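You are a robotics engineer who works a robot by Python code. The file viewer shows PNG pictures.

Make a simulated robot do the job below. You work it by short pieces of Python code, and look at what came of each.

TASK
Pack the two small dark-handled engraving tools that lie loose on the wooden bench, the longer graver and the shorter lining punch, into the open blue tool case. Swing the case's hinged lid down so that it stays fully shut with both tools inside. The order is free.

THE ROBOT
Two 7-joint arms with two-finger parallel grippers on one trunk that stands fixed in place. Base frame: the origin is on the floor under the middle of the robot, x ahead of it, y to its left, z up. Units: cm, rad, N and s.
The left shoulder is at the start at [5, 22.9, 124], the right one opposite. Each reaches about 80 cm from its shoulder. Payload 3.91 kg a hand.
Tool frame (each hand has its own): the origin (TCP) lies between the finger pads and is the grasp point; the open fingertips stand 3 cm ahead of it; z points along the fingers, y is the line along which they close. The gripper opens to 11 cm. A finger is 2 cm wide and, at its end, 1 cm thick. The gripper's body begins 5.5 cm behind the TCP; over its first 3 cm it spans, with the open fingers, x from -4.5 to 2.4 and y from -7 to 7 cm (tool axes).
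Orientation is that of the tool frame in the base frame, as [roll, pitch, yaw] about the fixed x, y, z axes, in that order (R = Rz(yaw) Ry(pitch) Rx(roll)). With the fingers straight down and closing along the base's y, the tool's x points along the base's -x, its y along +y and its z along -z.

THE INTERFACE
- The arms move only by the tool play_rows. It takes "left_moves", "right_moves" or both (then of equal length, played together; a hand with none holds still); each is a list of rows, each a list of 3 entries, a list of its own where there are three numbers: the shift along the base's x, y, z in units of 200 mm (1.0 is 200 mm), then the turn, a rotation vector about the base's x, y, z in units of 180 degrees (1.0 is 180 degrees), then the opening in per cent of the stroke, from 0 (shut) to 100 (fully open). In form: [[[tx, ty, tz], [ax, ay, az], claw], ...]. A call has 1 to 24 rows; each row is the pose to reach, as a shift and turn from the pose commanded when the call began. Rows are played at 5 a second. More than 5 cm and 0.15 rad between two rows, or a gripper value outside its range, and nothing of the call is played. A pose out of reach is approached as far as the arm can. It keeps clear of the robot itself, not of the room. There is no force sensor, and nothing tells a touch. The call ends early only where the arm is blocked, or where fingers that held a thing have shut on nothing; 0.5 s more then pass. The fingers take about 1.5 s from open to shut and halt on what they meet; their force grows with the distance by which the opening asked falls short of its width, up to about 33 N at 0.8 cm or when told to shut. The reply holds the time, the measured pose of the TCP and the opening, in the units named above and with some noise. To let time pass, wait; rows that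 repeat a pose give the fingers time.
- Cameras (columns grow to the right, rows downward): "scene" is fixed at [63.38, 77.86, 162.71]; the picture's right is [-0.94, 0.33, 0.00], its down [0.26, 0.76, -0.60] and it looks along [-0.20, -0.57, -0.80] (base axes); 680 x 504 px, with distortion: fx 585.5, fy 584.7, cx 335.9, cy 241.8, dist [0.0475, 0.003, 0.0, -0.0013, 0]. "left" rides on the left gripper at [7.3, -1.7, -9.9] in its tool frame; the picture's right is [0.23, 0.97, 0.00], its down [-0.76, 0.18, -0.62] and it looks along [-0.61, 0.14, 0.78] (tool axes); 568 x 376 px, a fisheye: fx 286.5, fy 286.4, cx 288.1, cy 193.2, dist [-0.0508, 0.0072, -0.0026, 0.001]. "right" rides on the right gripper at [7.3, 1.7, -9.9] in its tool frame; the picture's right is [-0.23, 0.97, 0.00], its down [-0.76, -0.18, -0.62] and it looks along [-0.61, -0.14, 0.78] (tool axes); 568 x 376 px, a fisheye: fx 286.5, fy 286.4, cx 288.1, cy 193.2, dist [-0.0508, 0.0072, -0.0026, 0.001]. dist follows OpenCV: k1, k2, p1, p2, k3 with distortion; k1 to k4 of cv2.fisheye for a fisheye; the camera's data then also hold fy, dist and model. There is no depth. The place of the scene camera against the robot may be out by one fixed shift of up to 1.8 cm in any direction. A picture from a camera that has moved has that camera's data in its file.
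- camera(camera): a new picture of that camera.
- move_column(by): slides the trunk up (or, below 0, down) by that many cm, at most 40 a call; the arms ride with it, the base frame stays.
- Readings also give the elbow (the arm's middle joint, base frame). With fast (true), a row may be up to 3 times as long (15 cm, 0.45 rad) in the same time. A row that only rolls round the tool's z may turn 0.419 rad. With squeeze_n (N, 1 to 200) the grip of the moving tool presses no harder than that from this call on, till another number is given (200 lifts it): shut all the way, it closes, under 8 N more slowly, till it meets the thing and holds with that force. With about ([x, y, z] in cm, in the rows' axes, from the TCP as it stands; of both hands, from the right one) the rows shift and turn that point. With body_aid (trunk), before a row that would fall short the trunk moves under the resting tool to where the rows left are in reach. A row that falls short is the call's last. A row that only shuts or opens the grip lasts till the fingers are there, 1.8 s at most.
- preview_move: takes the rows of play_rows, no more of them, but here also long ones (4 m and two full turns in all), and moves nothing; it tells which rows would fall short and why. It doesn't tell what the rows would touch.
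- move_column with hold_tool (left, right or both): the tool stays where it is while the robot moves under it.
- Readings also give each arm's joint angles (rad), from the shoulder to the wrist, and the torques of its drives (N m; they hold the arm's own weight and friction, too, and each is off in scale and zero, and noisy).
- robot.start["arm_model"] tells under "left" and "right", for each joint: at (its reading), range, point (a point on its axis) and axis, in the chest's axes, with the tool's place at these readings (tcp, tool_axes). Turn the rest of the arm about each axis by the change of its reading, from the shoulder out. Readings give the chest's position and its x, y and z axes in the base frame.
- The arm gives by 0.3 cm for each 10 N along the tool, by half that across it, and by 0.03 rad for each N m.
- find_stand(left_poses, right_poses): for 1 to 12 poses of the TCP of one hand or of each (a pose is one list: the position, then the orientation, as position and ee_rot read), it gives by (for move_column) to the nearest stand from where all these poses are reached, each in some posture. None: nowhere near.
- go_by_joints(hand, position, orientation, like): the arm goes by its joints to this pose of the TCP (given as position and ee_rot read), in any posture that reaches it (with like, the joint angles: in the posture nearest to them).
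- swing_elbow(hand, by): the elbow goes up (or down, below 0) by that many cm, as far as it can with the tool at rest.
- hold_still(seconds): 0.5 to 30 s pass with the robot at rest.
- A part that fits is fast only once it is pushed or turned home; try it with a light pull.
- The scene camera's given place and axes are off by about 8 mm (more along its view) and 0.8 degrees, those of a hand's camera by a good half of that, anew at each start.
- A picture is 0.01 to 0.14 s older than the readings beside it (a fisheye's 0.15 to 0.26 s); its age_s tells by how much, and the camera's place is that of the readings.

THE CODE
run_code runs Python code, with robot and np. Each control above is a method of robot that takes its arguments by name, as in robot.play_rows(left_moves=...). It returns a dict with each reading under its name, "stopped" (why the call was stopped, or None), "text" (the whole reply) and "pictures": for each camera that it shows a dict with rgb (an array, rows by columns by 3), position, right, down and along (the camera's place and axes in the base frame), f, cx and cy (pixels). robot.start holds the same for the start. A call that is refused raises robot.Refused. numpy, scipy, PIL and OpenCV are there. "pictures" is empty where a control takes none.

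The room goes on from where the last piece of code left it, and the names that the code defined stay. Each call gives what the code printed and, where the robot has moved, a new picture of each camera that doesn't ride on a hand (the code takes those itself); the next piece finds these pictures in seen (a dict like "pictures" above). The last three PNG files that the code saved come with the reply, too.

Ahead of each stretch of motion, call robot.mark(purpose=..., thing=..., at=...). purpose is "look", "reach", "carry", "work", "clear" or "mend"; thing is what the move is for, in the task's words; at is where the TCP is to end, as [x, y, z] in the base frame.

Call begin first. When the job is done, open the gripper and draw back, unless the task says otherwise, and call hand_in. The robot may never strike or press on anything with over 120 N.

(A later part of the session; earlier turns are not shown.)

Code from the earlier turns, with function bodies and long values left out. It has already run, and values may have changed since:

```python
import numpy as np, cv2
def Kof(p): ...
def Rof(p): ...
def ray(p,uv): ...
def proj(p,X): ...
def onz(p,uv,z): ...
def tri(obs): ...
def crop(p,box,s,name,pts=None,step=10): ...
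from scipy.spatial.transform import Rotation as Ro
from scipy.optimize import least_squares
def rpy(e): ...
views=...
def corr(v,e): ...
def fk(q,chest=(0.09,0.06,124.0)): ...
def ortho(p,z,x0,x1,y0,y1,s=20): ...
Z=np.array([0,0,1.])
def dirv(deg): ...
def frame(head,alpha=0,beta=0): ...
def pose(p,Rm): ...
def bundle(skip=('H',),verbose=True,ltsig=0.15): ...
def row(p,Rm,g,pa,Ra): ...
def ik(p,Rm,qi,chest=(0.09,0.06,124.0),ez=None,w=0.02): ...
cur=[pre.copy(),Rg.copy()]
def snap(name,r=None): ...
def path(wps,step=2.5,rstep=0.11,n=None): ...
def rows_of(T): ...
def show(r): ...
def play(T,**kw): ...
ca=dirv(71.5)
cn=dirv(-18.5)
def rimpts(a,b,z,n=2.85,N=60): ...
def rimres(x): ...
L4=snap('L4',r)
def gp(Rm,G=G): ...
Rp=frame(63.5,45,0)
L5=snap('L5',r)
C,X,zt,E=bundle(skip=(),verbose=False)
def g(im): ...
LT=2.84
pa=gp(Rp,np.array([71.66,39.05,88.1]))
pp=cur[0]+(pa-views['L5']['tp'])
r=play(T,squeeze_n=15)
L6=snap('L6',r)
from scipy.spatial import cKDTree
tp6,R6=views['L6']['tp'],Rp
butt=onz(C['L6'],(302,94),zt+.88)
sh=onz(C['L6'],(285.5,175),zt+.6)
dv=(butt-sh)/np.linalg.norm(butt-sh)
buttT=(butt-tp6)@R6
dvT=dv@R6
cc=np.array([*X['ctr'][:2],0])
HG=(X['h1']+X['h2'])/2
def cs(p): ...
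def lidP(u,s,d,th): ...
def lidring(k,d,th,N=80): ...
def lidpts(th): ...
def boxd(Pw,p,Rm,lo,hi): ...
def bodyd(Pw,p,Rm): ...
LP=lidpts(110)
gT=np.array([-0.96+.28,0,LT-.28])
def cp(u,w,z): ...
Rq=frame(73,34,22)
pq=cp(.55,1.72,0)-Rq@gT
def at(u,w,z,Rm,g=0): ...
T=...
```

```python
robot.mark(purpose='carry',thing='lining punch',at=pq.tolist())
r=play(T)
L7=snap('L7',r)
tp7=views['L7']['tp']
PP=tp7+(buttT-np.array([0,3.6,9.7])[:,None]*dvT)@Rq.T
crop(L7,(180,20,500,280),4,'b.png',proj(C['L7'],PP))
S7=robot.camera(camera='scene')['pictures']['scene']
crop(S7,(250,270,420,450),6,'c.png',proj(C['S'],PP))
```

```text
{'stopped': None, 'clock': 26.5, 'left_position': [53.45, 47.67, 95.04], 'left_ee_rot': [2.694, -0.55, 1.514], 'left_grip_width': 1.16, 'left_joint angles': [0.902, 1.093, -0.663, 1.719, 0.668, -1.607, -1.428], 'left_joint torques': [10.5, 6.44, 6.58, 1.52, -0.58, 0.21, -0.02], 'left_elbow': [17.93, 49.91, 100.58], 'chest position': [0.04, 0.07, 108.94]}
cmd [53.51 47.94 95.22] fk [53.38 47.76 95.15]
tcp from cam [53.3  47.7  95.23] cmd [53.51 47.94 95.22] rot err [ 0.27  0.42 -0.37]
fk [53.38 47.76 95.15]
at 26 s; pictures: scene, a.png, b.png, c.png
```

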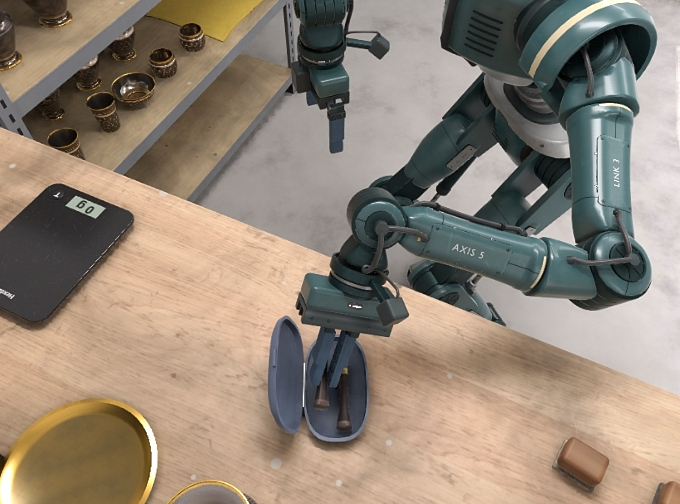

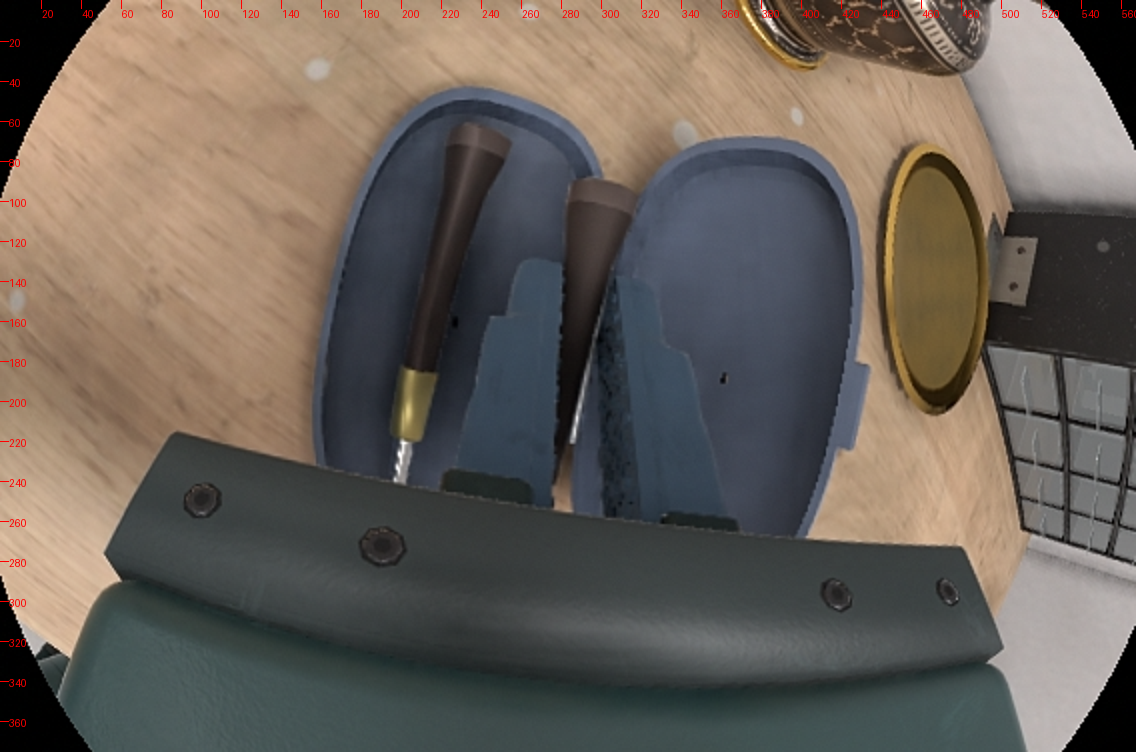

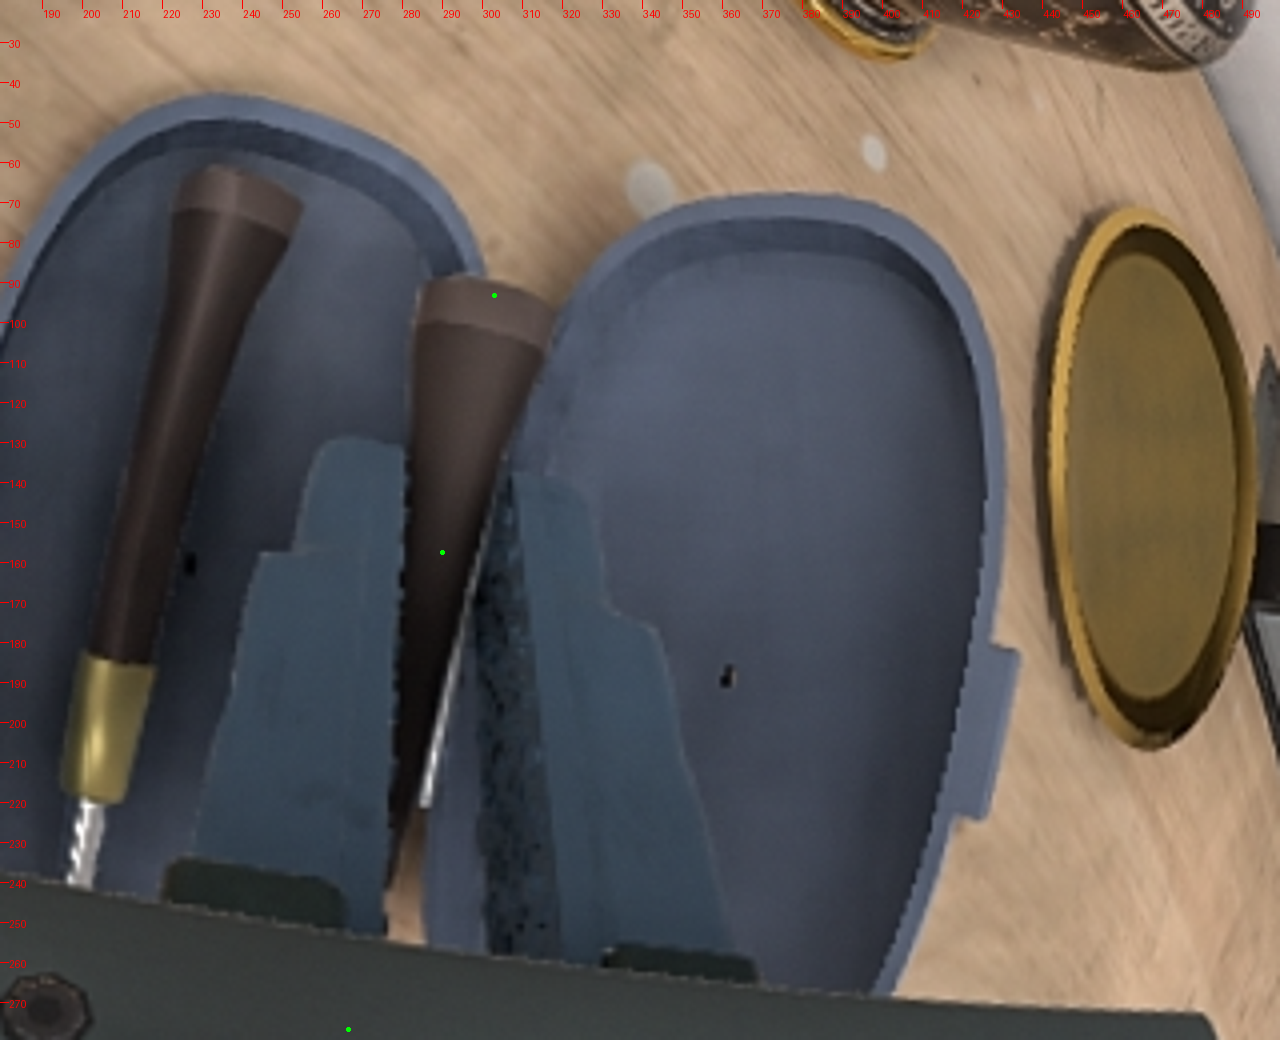

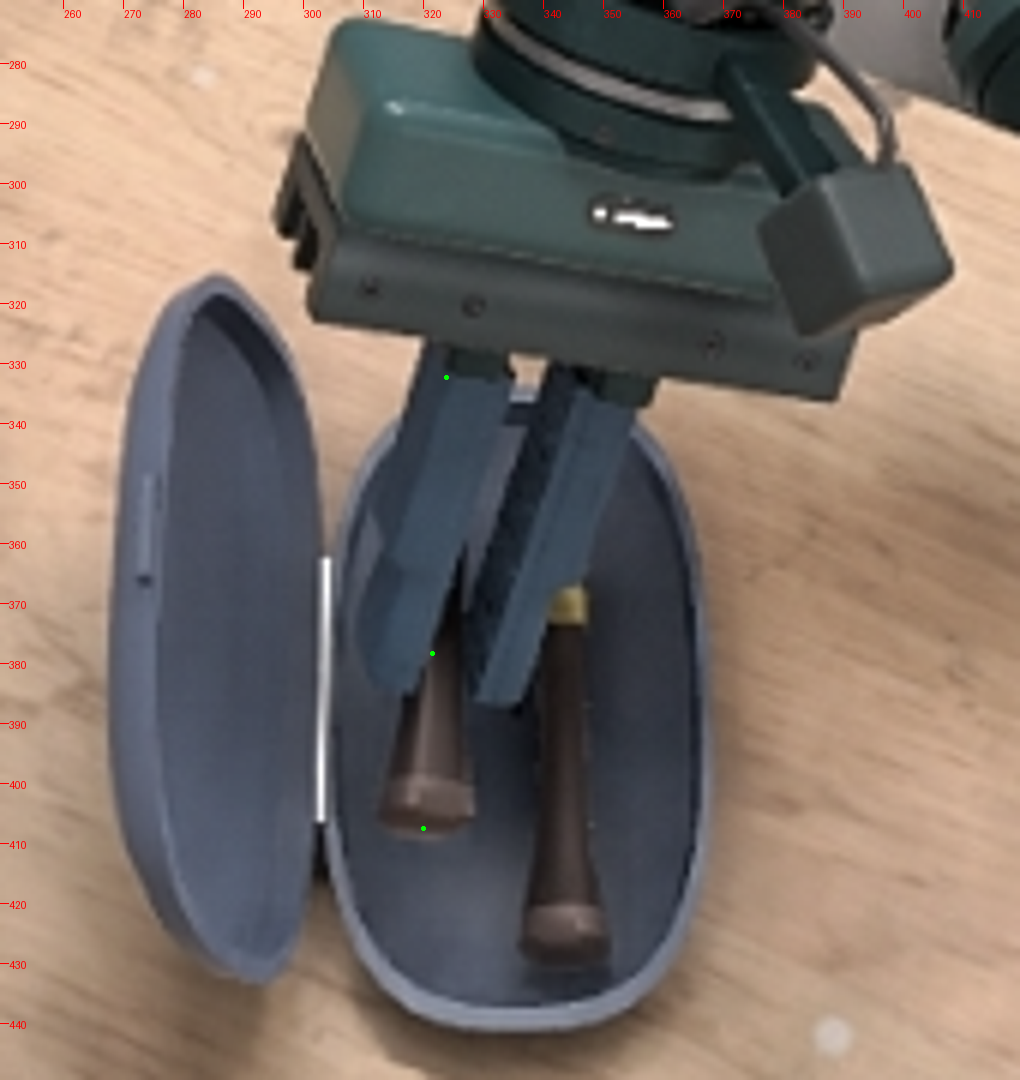

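```python
pq2=pq+0.35*ca+0.05*cn+[0,0,0.05]
T=path([(pq2,Rq,0)],step=1.2)
robot.mark(purpose='carry',thing='lining punch',at=pq2.tolist())
r=play(T+[(pq2,Rq,20)])
L8=snap('L8',r)
S8=robot.camera(camera='scene')['pictures']['scene']
crop(S8,(250,270,420,450),6,'c.png')
```

```text
{'stopped': None, 'clock': 28.0, 'left_position': [53.54, 48.18, 92.08], 'left_ee_rot': [2.683, -0.545, 1.52], 'left_grip_width': 2.12, 'left_joint angles': [0.833, 1.101, -0.674, 1.703, 0.646, -1.52, -1.395], 'left_joint torques': [10.06, 6.37, 6.31, 1.61, -0.49, -0.09, -0.04], 'left_elbow': [17.24, 49.82, 99.75], 'chest position': [0.04, 0.06, 108.94]}
cmd [53.66 48.26 92.07] fk [53.61 48.2  92.07]
tcp from cam [53.56 48.4  92.19] cmd [53.66 48.26 92.07] rot err [ 0.05 -0.02 -0.34]
fk [53.61 48.2  92.07]
at 28 s; pictures: scene, a.png, c.png
```

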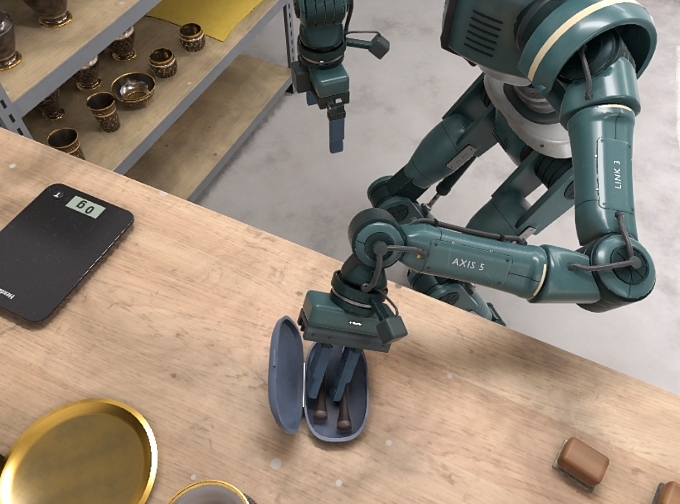

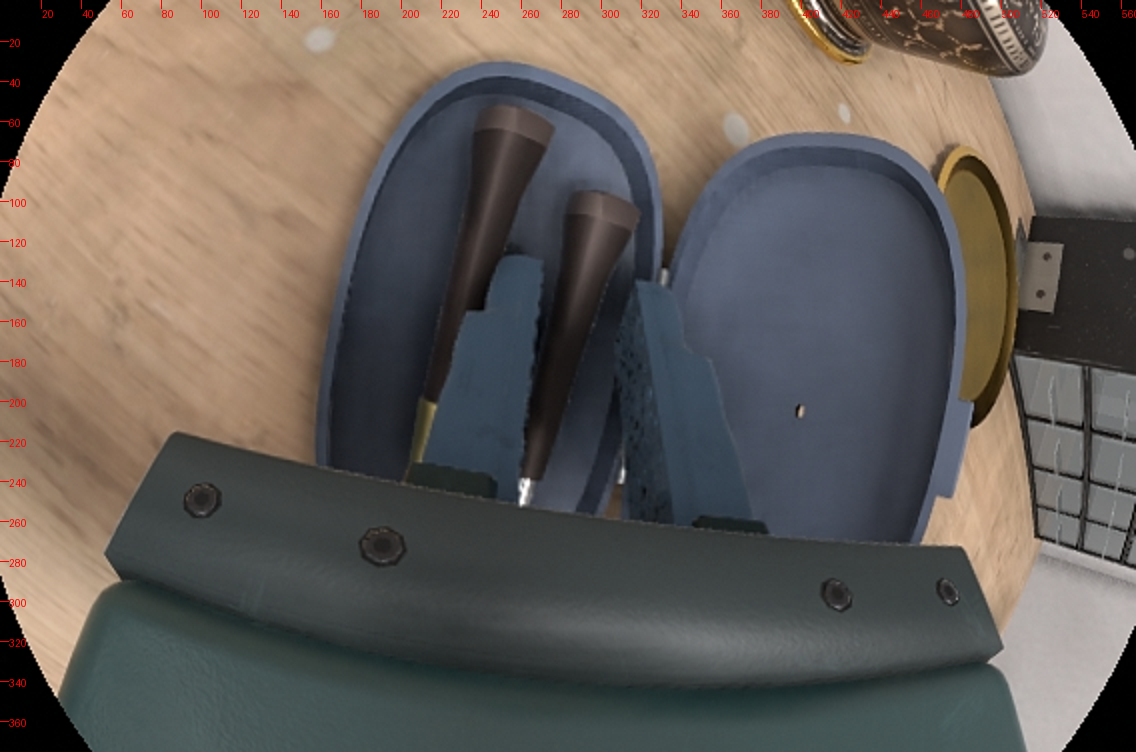

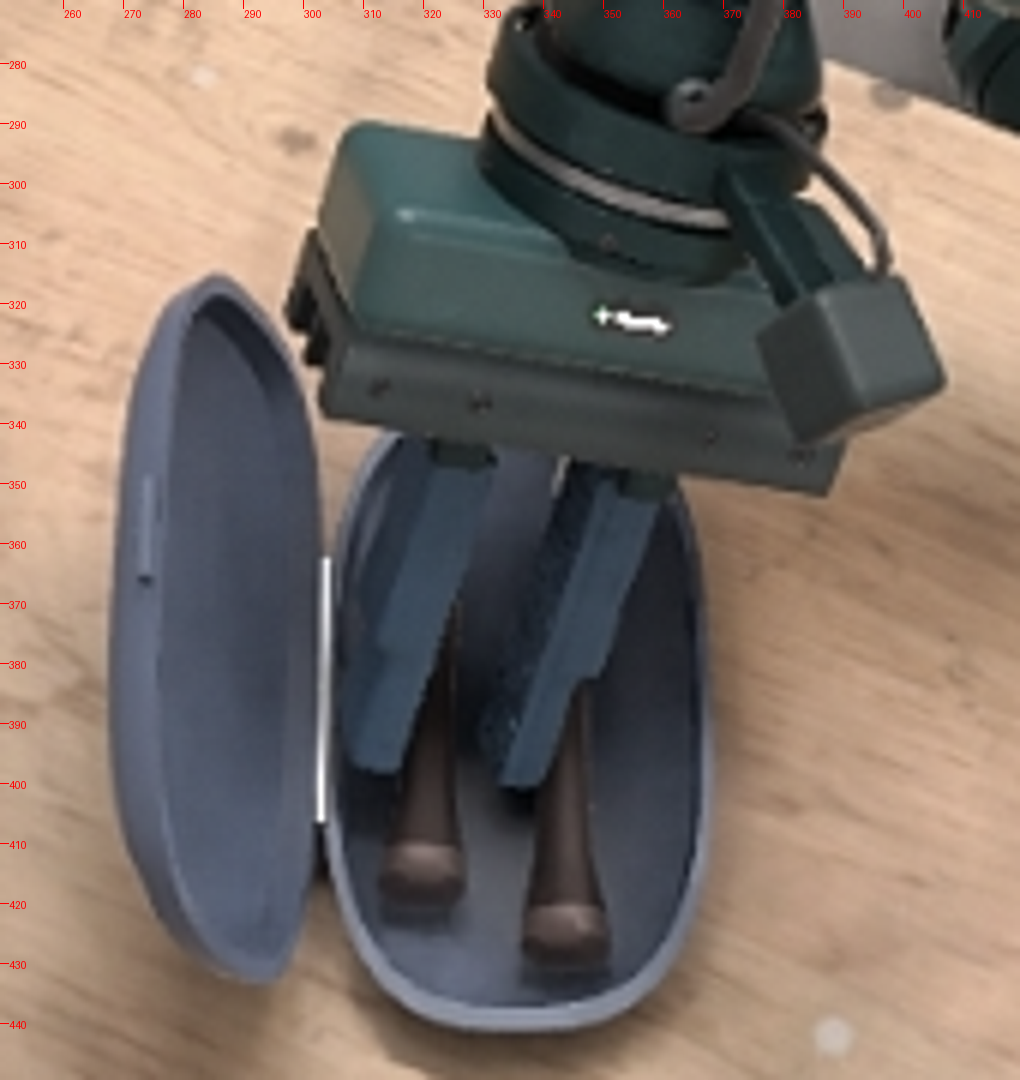

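```python
lc,res_=tri([(C['L3'],(425.6,202)),(C['L4'],(448,248.7)),(C['L7'],(361.3,188.3)),(C['L8'],(399.7,205)),(C['L6'],(26.5,84.3))])
t=np.radians(110.5);print('lid centre',cs(lc),res_,'s,d',(lc-HG)@(-np.cos(t)*cn+np.sin(t)*Z),(lc-HG)@(np.sin(t)*cn+np.cos(t)*Z))
Rl=frame(71.5,34,0)
kT=np.array([-0.96,-0.95,LT])   # outer lower corner of the near finger, fingers shut
def atk(u,w,z,g=0): return (cp(u,w,z)-Rl@kT,Rl,g)
T=path([(cur[0]+[0,0,3]-0.7*cn,Rq,20),at(0.5,2.6,98.8,frame(72.5,34,15),10),at(0,7.3,101.0,frame(72,34,6),0),atk(0,9.2,98.8),atk(0,9.3,94.9)],step=2.2)
cl=[]
for p,Rm,g_ in T:
    h=1.4+g_*.055
    cl.append(min(bodyd(LP,p,Rm),boxd(LP,p,Rm,[-1,-h,-5.5],[1,h,1]),boxd(LP,p,Rm,[-1,-h+.4,0],[1,h-.4,3])))
print(np.array(cl))
pv=robot.preview_move(left_moves=rows_of(T))['text'];print(len(T),pv)
if min(cl)>0.8 and pv.startswith('every'):
    robot.mark(purpose='reach',thing="case's hinged lid",at=T[-1][0].tolist())
    r=play(T)
    L9=snap('L9',r)
    S9=robot.camera(camera='scene')['pictures']['scene']
    crop(S9,(220,270,390,450),6,'c.png')
```

```text
lid centre [ 0.05  7.03 92.94] [0.16, 0.19, 0.16, 0.22, 0.21] s,d 3.937503874352886 1.6761712434962444
[1.19 2.86 4.17 3.61 2.99 2.71 2.58 2.8  2.52 2.02 1.09 0.78 0.69]
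13 every row is in reach
at 28 s; pictures: scene
```

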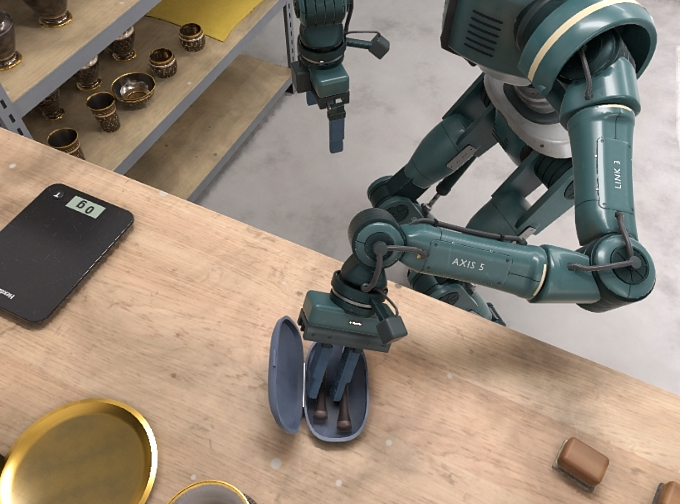

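```python
T=path([(cur[0]+[0,0,3]-0.7*cn,Rq,20),at(0.5,2.6,98.8,frame(72.5,34,15),10),at(0,7.3,101.0,frame(72,34,6),0),atk(0,9.5,98.8),atk(0,9.6,94.9)],step=2.2)
robot.mark(purpose='reach',thing="case's hinged lid",at=T[-1][0].tolist())
r=play(T)
L9=snap('L9',r)
S9=robot.camera(camera='scene')['pictures']['scene']
crop(S9,(220,270,390,450),6,'c.png')
```

```text
{'stopped': None, 'clock': 31.0, 'left_position': [62.54, 44.47, 97.85], 'left_ee_rot': [3.136, -0.592, 1.248], 'left_grip_width': 0.06, 'left_joint angles': [1.356, 0.614, -0.908, 0.993, 0.501, -1.799, -1.827], 'left_joint torques': [15.33, 1.12, 4.24, 2.06, -0.5, 0.09, -0.07], 'left_elbow': [30.93, 39.52, 104.51], 'chest position': [0.04, 0.07, 108.94]}
cmd [62.6  44.42 97.79] fk [62.59 44.5  97.77]
tcp from cam [62.56 44.68 97.99] cmd [62.6  44.42 97.79] rot err [-0.09 -0.04 -0.14]
fk [62.59 44.5  97.77]
at 31 s; pictures: scene, a.png, c.png
```

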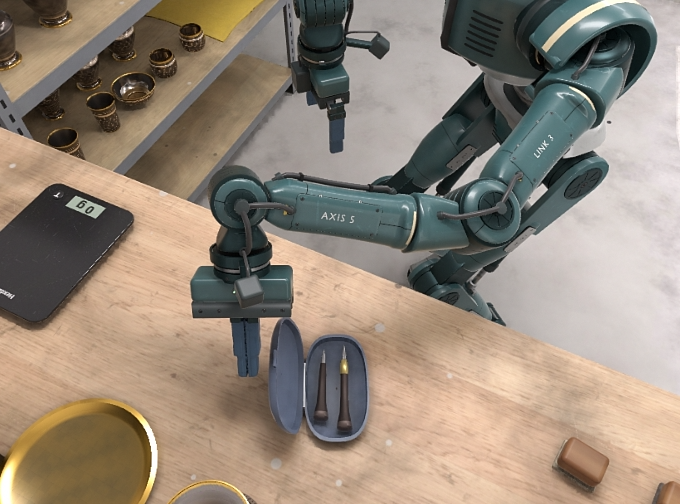

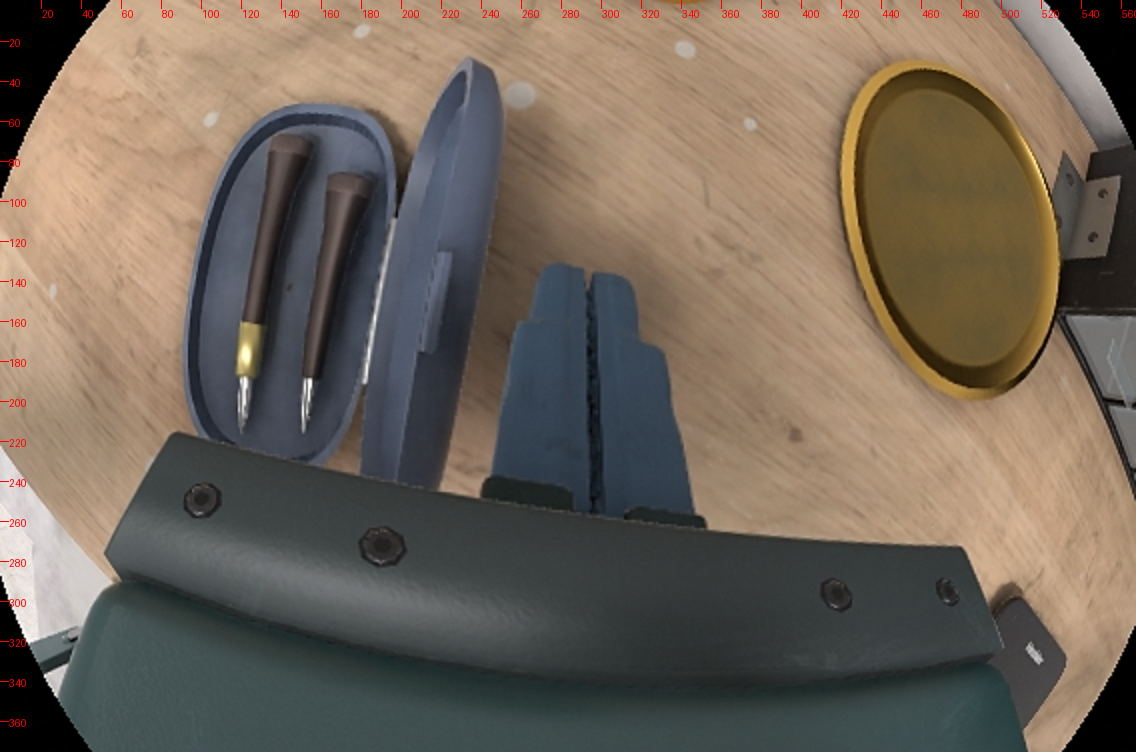

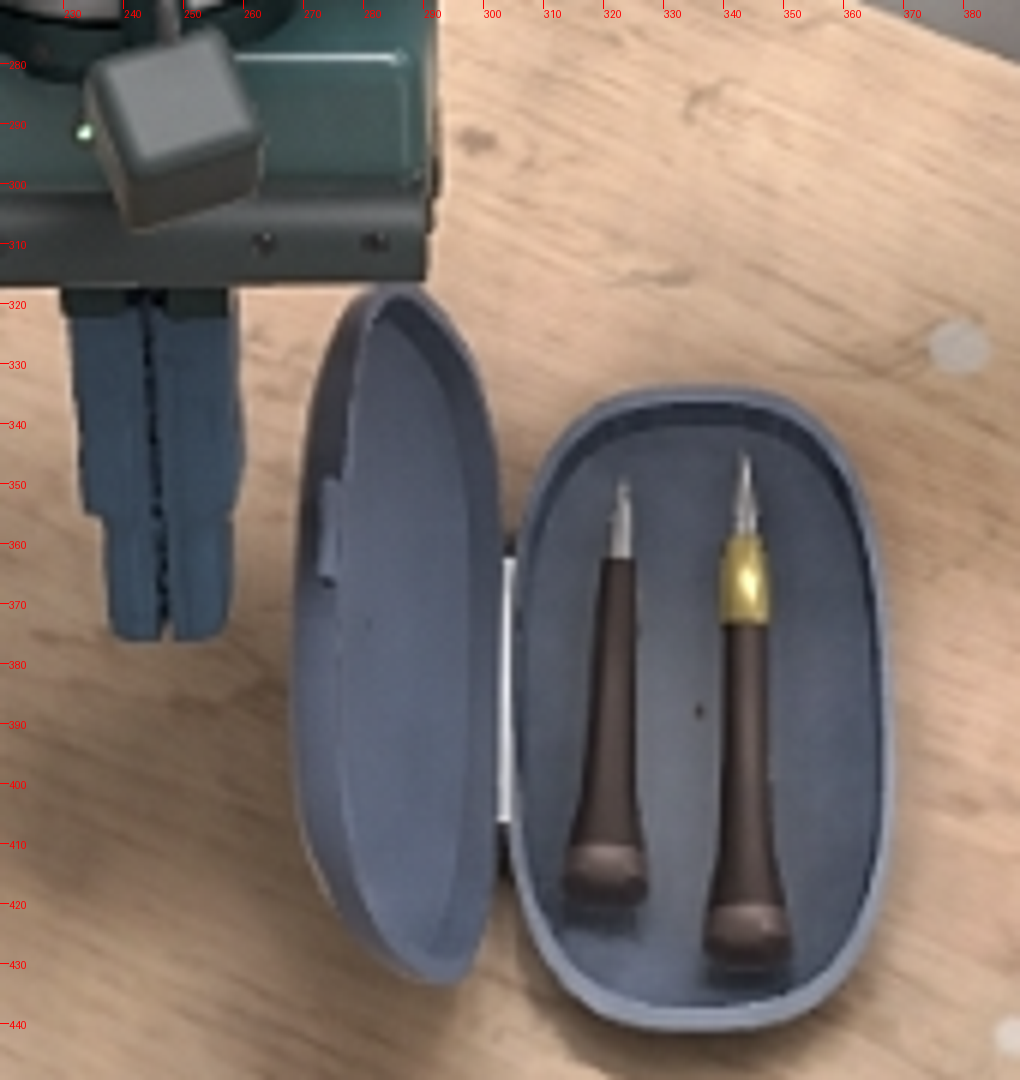

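```python
def arc(th,s=6.0,d=1.75): return (lidP(0.,s,d,th)-Rl@kT,Rl,0)
T=[atk(0,9.0,94.9),atk(0,8.3,95.0),atk(0,7.55,95.3),atk(0,6.7,95.6)]+[arc(t) for t in [90,82,74,66,58,50,42,35,30]]
print(np.array([cs(p+Rl@kT) for p,_,_ in T]))
pv=robot.preview_move(left_moves=rows_of(T+[arc(15),arc(0)]))['text'];print(pv)
if pv.startswith('every'):
    robot.mark(purpose='work',thing="case's hinged lid",at=arc(0)[0].tolist())
    r=play(T)
    L10=snap('L10',r)
    S10=robot.camera(camera='scene')['pictures']['scene']
    crop(S10,(250,280,420,460),6,'c.png')
```

```text
[[ 0.    9.   94.9 ]
 [-0.    8.3  95.  ]
 [-0.    7.55 95.3 ]
 [ 0.    6.7  95.6 ]
 [ 0.06  5.83 95.84]
 [ 0.06  4.98 96.02]
 [ 0.06  4.11 96.09]
 [ 0.06  3.24 96.03]
 [ 0.06  2.38 95.86]
 [ 0.06  1.56 95.56]
 [ 0.06  0.79 95.15]
 [ 0.06  0.17 94.71]
 [ 0.06 -0.24 94.35]]
every row is in reach
{'stopped': None, 'clock': 34.0, 'left_position': [53.19, 47.36, 97.08], 'left_ee_rot': [3.138, -0.592, 1.249], 'left_grip_width': 0.06, 'left_joint angles': [1.141, 0.932, -0.796, 1.508, 0.632, -1.939, -1.721], 'left_joint torques': [12.14, 3.32, 5.28, 1.07, -0.53, 0.04, 0.02], 'left_elbow': [23.41, 46.97, 102.08], 'chest position': [0.04, 0.07, 108.94]}
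cmd [53.29 47.6  97.25] fk [53.26 47.45 97.15]
tcp from cam [53.31 47.33 97.23] cmd [53.29 47.6  97.25] rot err [-0.16 -0.08 -0.2 ]
fk [53.26 47.45 97.15]
at 34 s; pictures: scene, a.png, c.png
```

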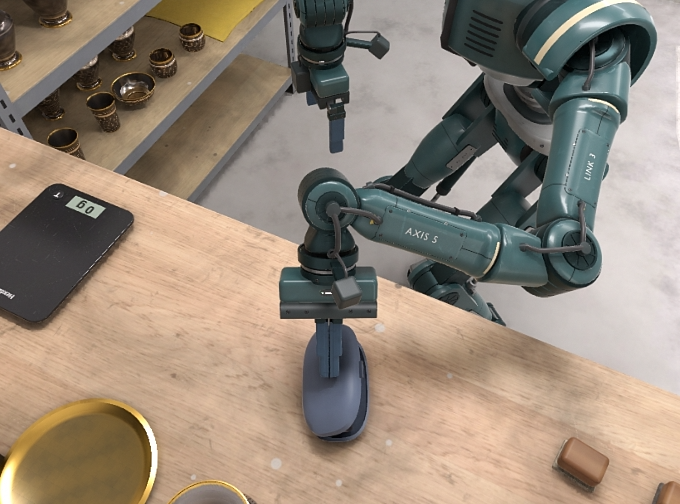

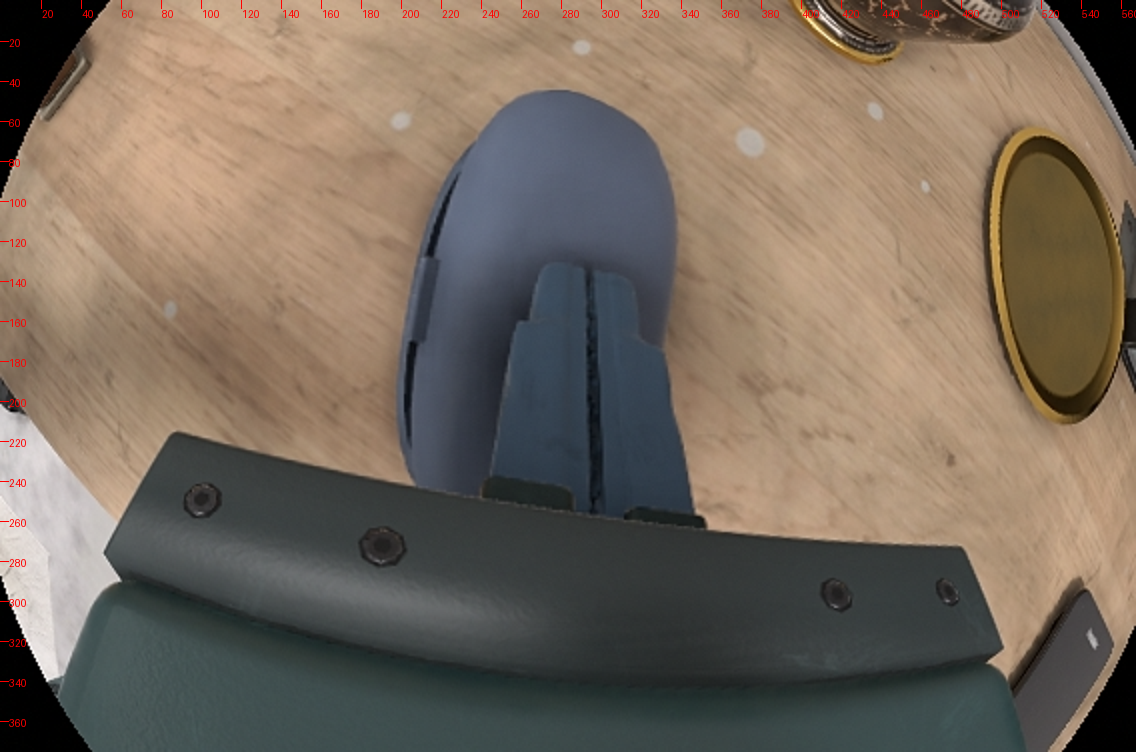

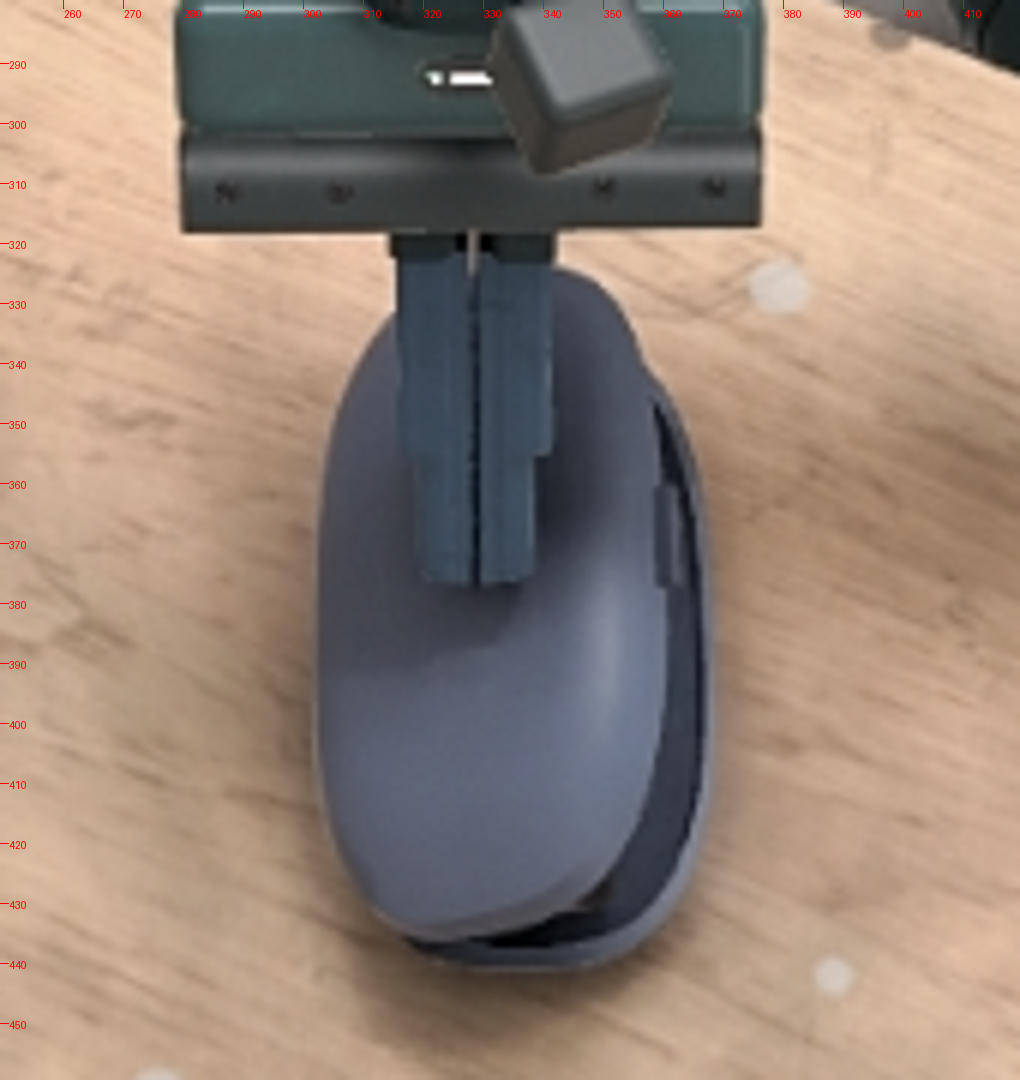

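```python
T=[arc(t) for t in [25,18,12,7,3]]+[arc(0),arc(0,d=1.6)]
robot.mark(purpose='work',thing="case's hinged lid",at=T[-1][0].tolist())
r=play(T)
L11=snap('L11',r)
S11=robot.camera(camera='scene')['pictures']['scene']
crop(S11,(280,320,400,460),8,'c.png')
crop(L11,(160,10,400,270),4,'b.png',proj(C['L11'],lidring(1,0,0)))
```

```text
{'stopped': None, 'clock': 35.7, 'left_position': [51.49, 48.15, 94.19], 'left_ee_rot': [3.138, -0.592, 1.249], 'left_grip_width': 0.06, 'left_joint angles': [1.04, 0.997, -0.782, 1.585, 0.656, -1.892, -1.669], 'left_joint torques': [9.55, 4.28, 5.12, 1.38, -0.17, 0.07, -0.01], 'left_elbow': [21.56, 48.29, 101.25], 'chest position': [0.03, 0.06, 108.95]}
cmd [51.7  48.13 94.33] fk [51.54 48.11 94.25]
tcp from cam [51.44 48.12 94.41] cmd [51.7  48.13 94.33] rot err [-0.16  0.01 -0.22]
fk [51.54 48.11 94.25]
at 36 s; pictures: scene, a.png, c.png, b.png
```

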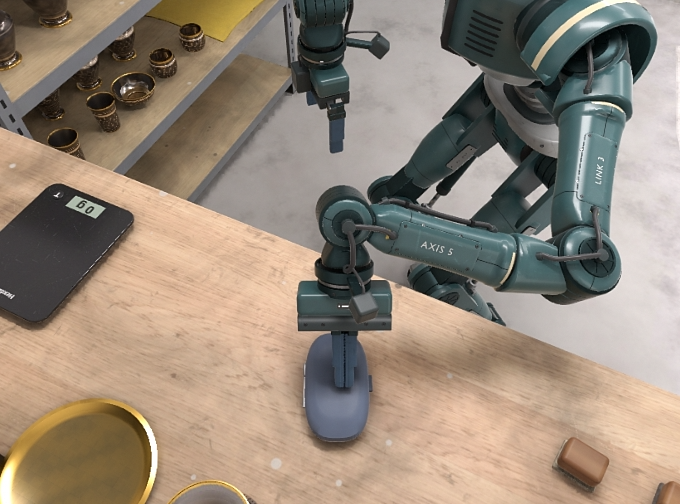

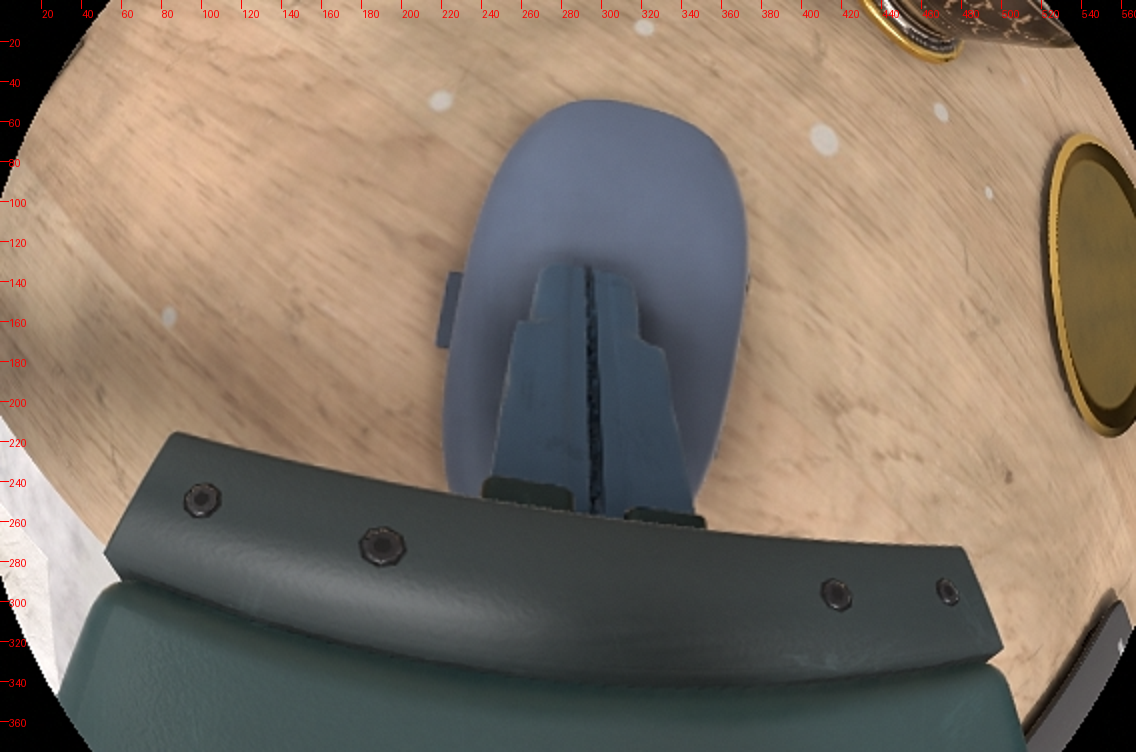

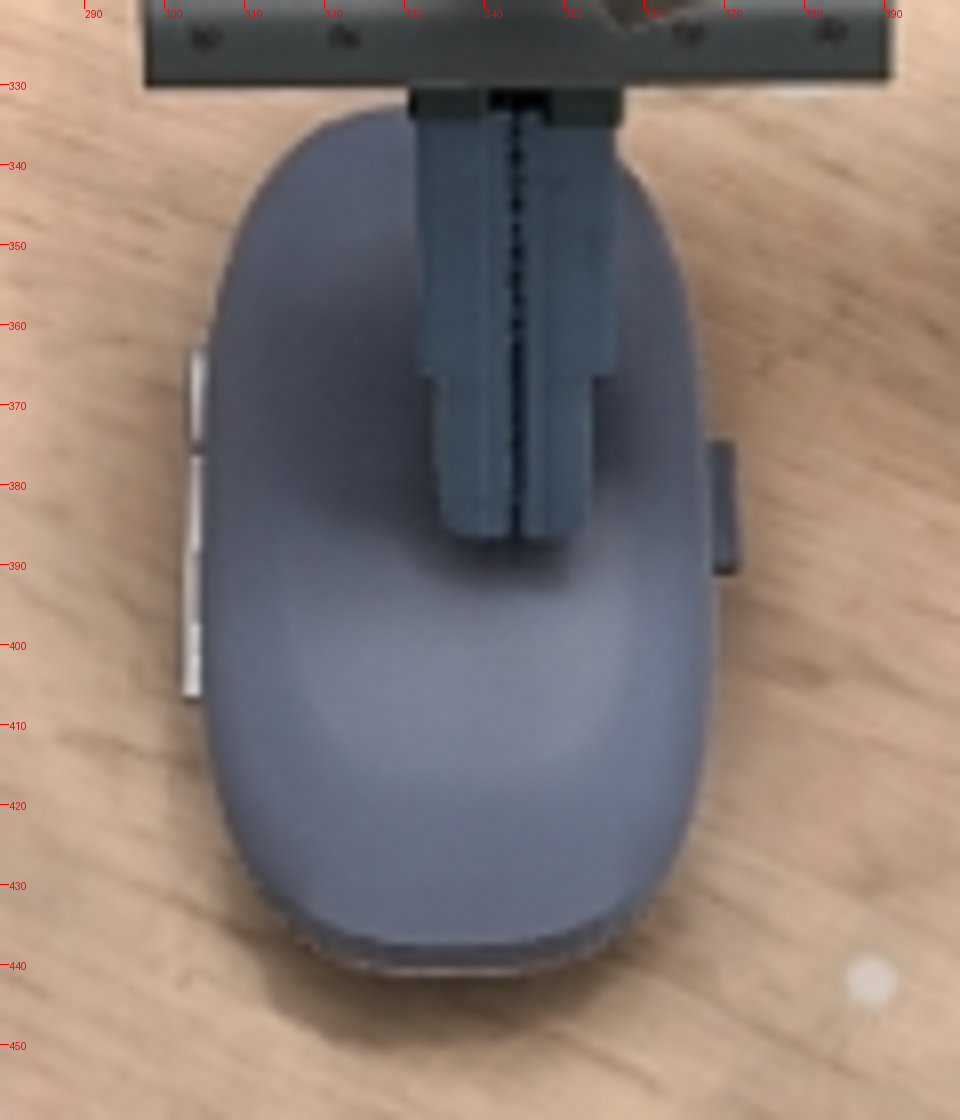

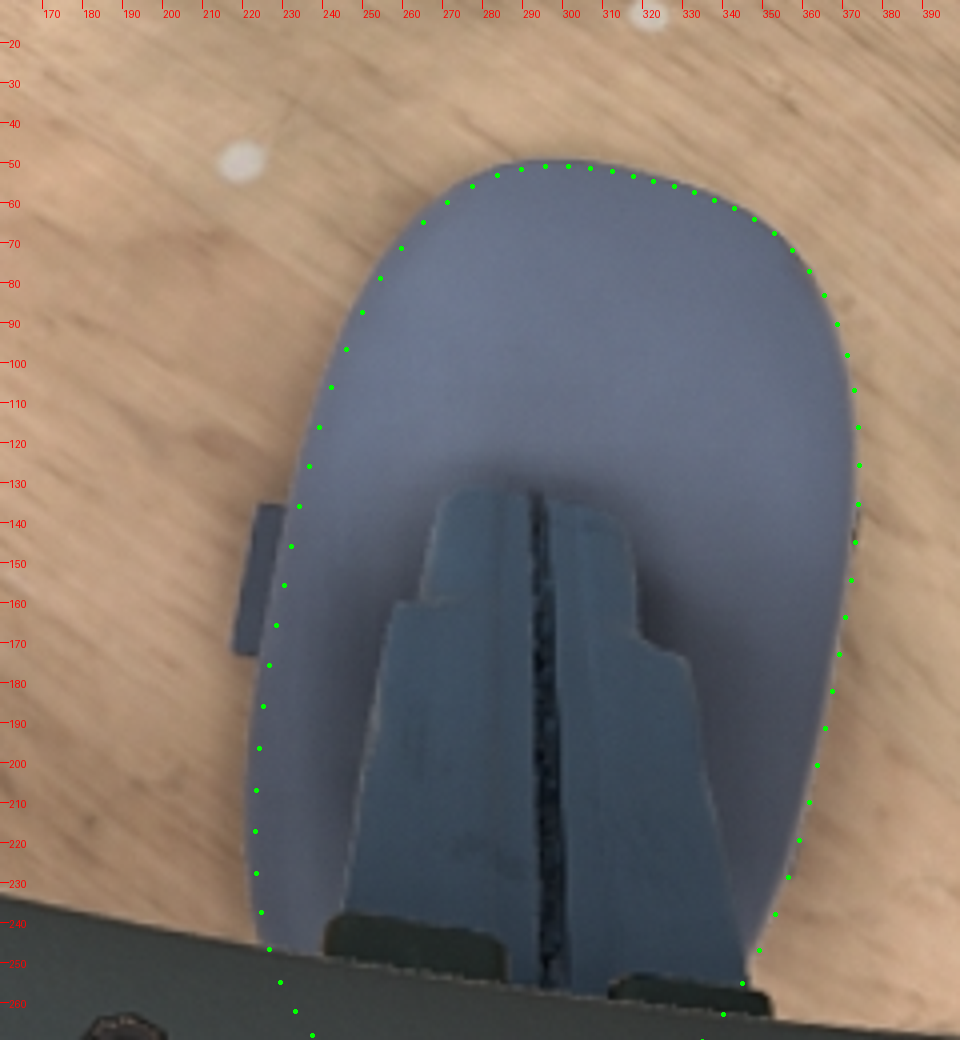

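```python
def refit(name,obs):
    p=C[name]
    def f(e):
        q=dict(p);q['position']=p['position']+e[:3];M=Ro.from_rotvec(e[3:]).as_matrix()@Rof(p);q['right'],q['down'],q['along']=M.T;return q
    s=least_squares(lambda e:np.r_[np.concatenate([(proj(f(e),X[k])-u)/.4 for k,u in obs.items()]),e[:3]/.15,e[3:]/.003],np.zeros(6),x_scale='jac')
    print(name,s.x[:3],s.fun);return f(s.x)
c11=refit('L11',{'D':(220,50),'E':(321.8,13.3),'J':(411.7,69.5),'K':(470.2,55.7),'H':(494.3,96),'C':(84,158.2)})
c9=refit('L9',{'D':(105,59.2),'E':(180.5,15.2),'J':(260,47.3),'K':(342.3,24.5),'H':(374.7,61.8),'C':(26,145)})
def ang(p): v=p-HG;return round(np.degrees(np.arctan2(v[2],-v@cn)),1),round(np.hypot(v[2],v@cn),2)
for a,b in [((371.6,374.3),(217.3,172.5)),((372.1,390),(224.3,135))]:
    p,e=tri([(C['S'],a),(c11,b)]);print(cs(p),e,ang(p))
crop(L9,(185,100,255,200),10,'a.png',proj(c9,np.r_[lidring(1,0,110.5),lidP(np.array([-1.,1,-1,1]),np.full(4,8.7),np.array([0,0,.3,.3]),110.5)]))
Rn=robot.camera(camera='right')['pictures']['right']
crop(Rn,(448,60,568,220),6,'b.png')
```

```text
L11 [ 0.05 -0.06  0.02] [-0.28 -0.12 -1.32 -2.29  0.99  0.38  0.68  1.91 -1.03  0.    1.13  0.22
  0.34 -0.42  0.17  0.53 -0.44 -1.1 ]
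L9 [-0.04 -0.28  0.16] [-0.53  0.1  -0.58 -1.81 -0.45  0.53  1.24  1.49 -0.39 -0.14  0.54  0.
 -0.29 -1.86  1.06 -0.13  0.52 -1.38]
[-1.  -4.7 90.1] [0.03, 0.03] (np.float64(1.7), np.float64(8.78))
[ 1.14 -4.67 90.1 ] [0.01, 0.01] (np.float64(1.7), np.float64(8.76))
at 36 s; pictures: a.png, b.png
```

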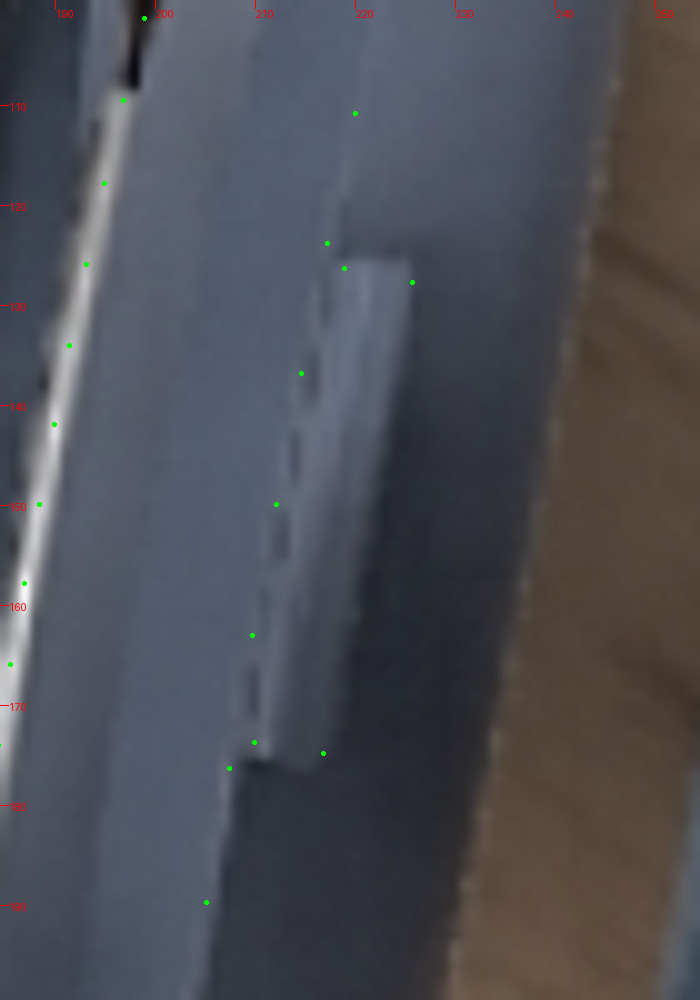

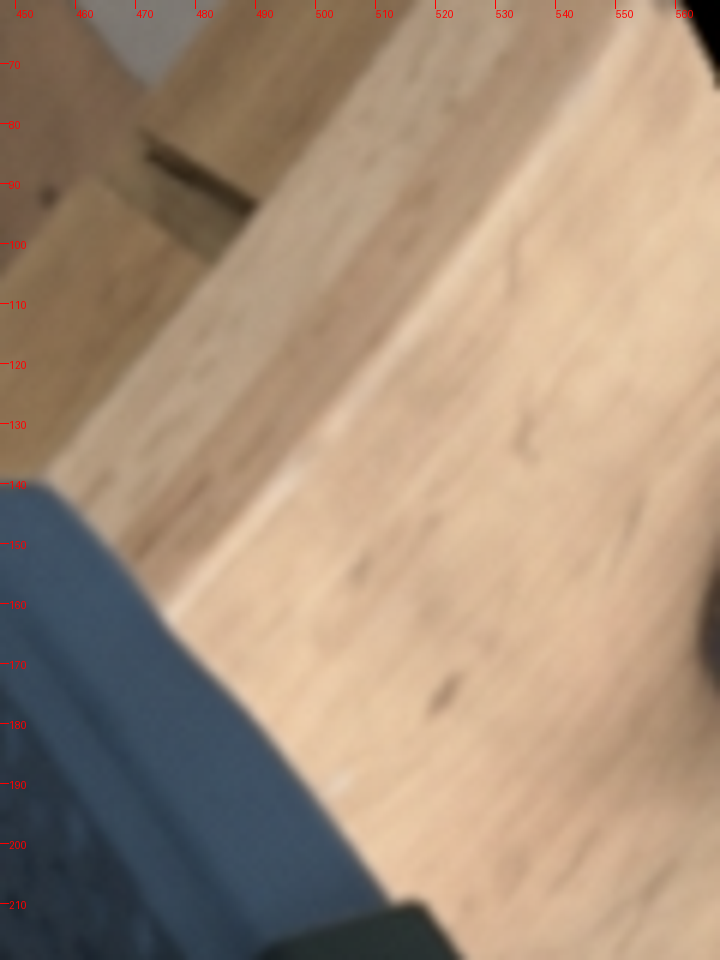

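```python
T=path([(cur[0]+[0,0,2.5],frame(71.5,34,4),10),at(-2.5,-7,103,frame(68,30,22),100)],step=1.8)
pv=robot.preview_move(left_moves=rows_of(T))['text'];print(len(T),pv)
if pv.startswith('every'):
    robot.mark(purpose='clear',thing='blue tool case',at=T[-1][0].tolist())
    r=play(T)
    L12=snap('L12',r)
    S12=robot.camera(camera='scene')['pictures']['scene']
    crop(S12,(280,320,400,460),8,'c.png')
    u=proj(C['L12'],cp(0,0,90)).astype(int);x0=max(0,u[0]-100);y0=max(0,u[1]-100)
    crop(L12,(x0,y0,x0+200,y0+200),5,'b.png')
```

```text
10 every row is in reach
{'stopped': None, 'clock': 38.2, 'left_position': [44.26, 47.93, 105.21], 'left_ee_rot': [2.707, -0.485, 1.399], 'left_grip_width': 11.0, 'left_joint angles': [0.899, 1.389, -0.428, 1.967, 1.072, -1.728, -1.511], 'left_joint torques': [7.7, 6.11, 6.05, -0.25, -0.41, 0.2, -0.02], 'left_elbow': [10.98, 53.09, 106.57], 'chest position': [0.05, 0.07, 108.94]}
cmd [ 44.27  48.09 105.37] fk [ 44.28  48.11 105.24]
tcp from cam [ 44.28  48.   105.39] cmd [ 44.27  48.09 105.37] rot err [ 0.11  0.22 -0.19]
fk [ 44.28  48.11 105.24]
at 38 s; pictures: scene, a.png, c.png, b.png
```

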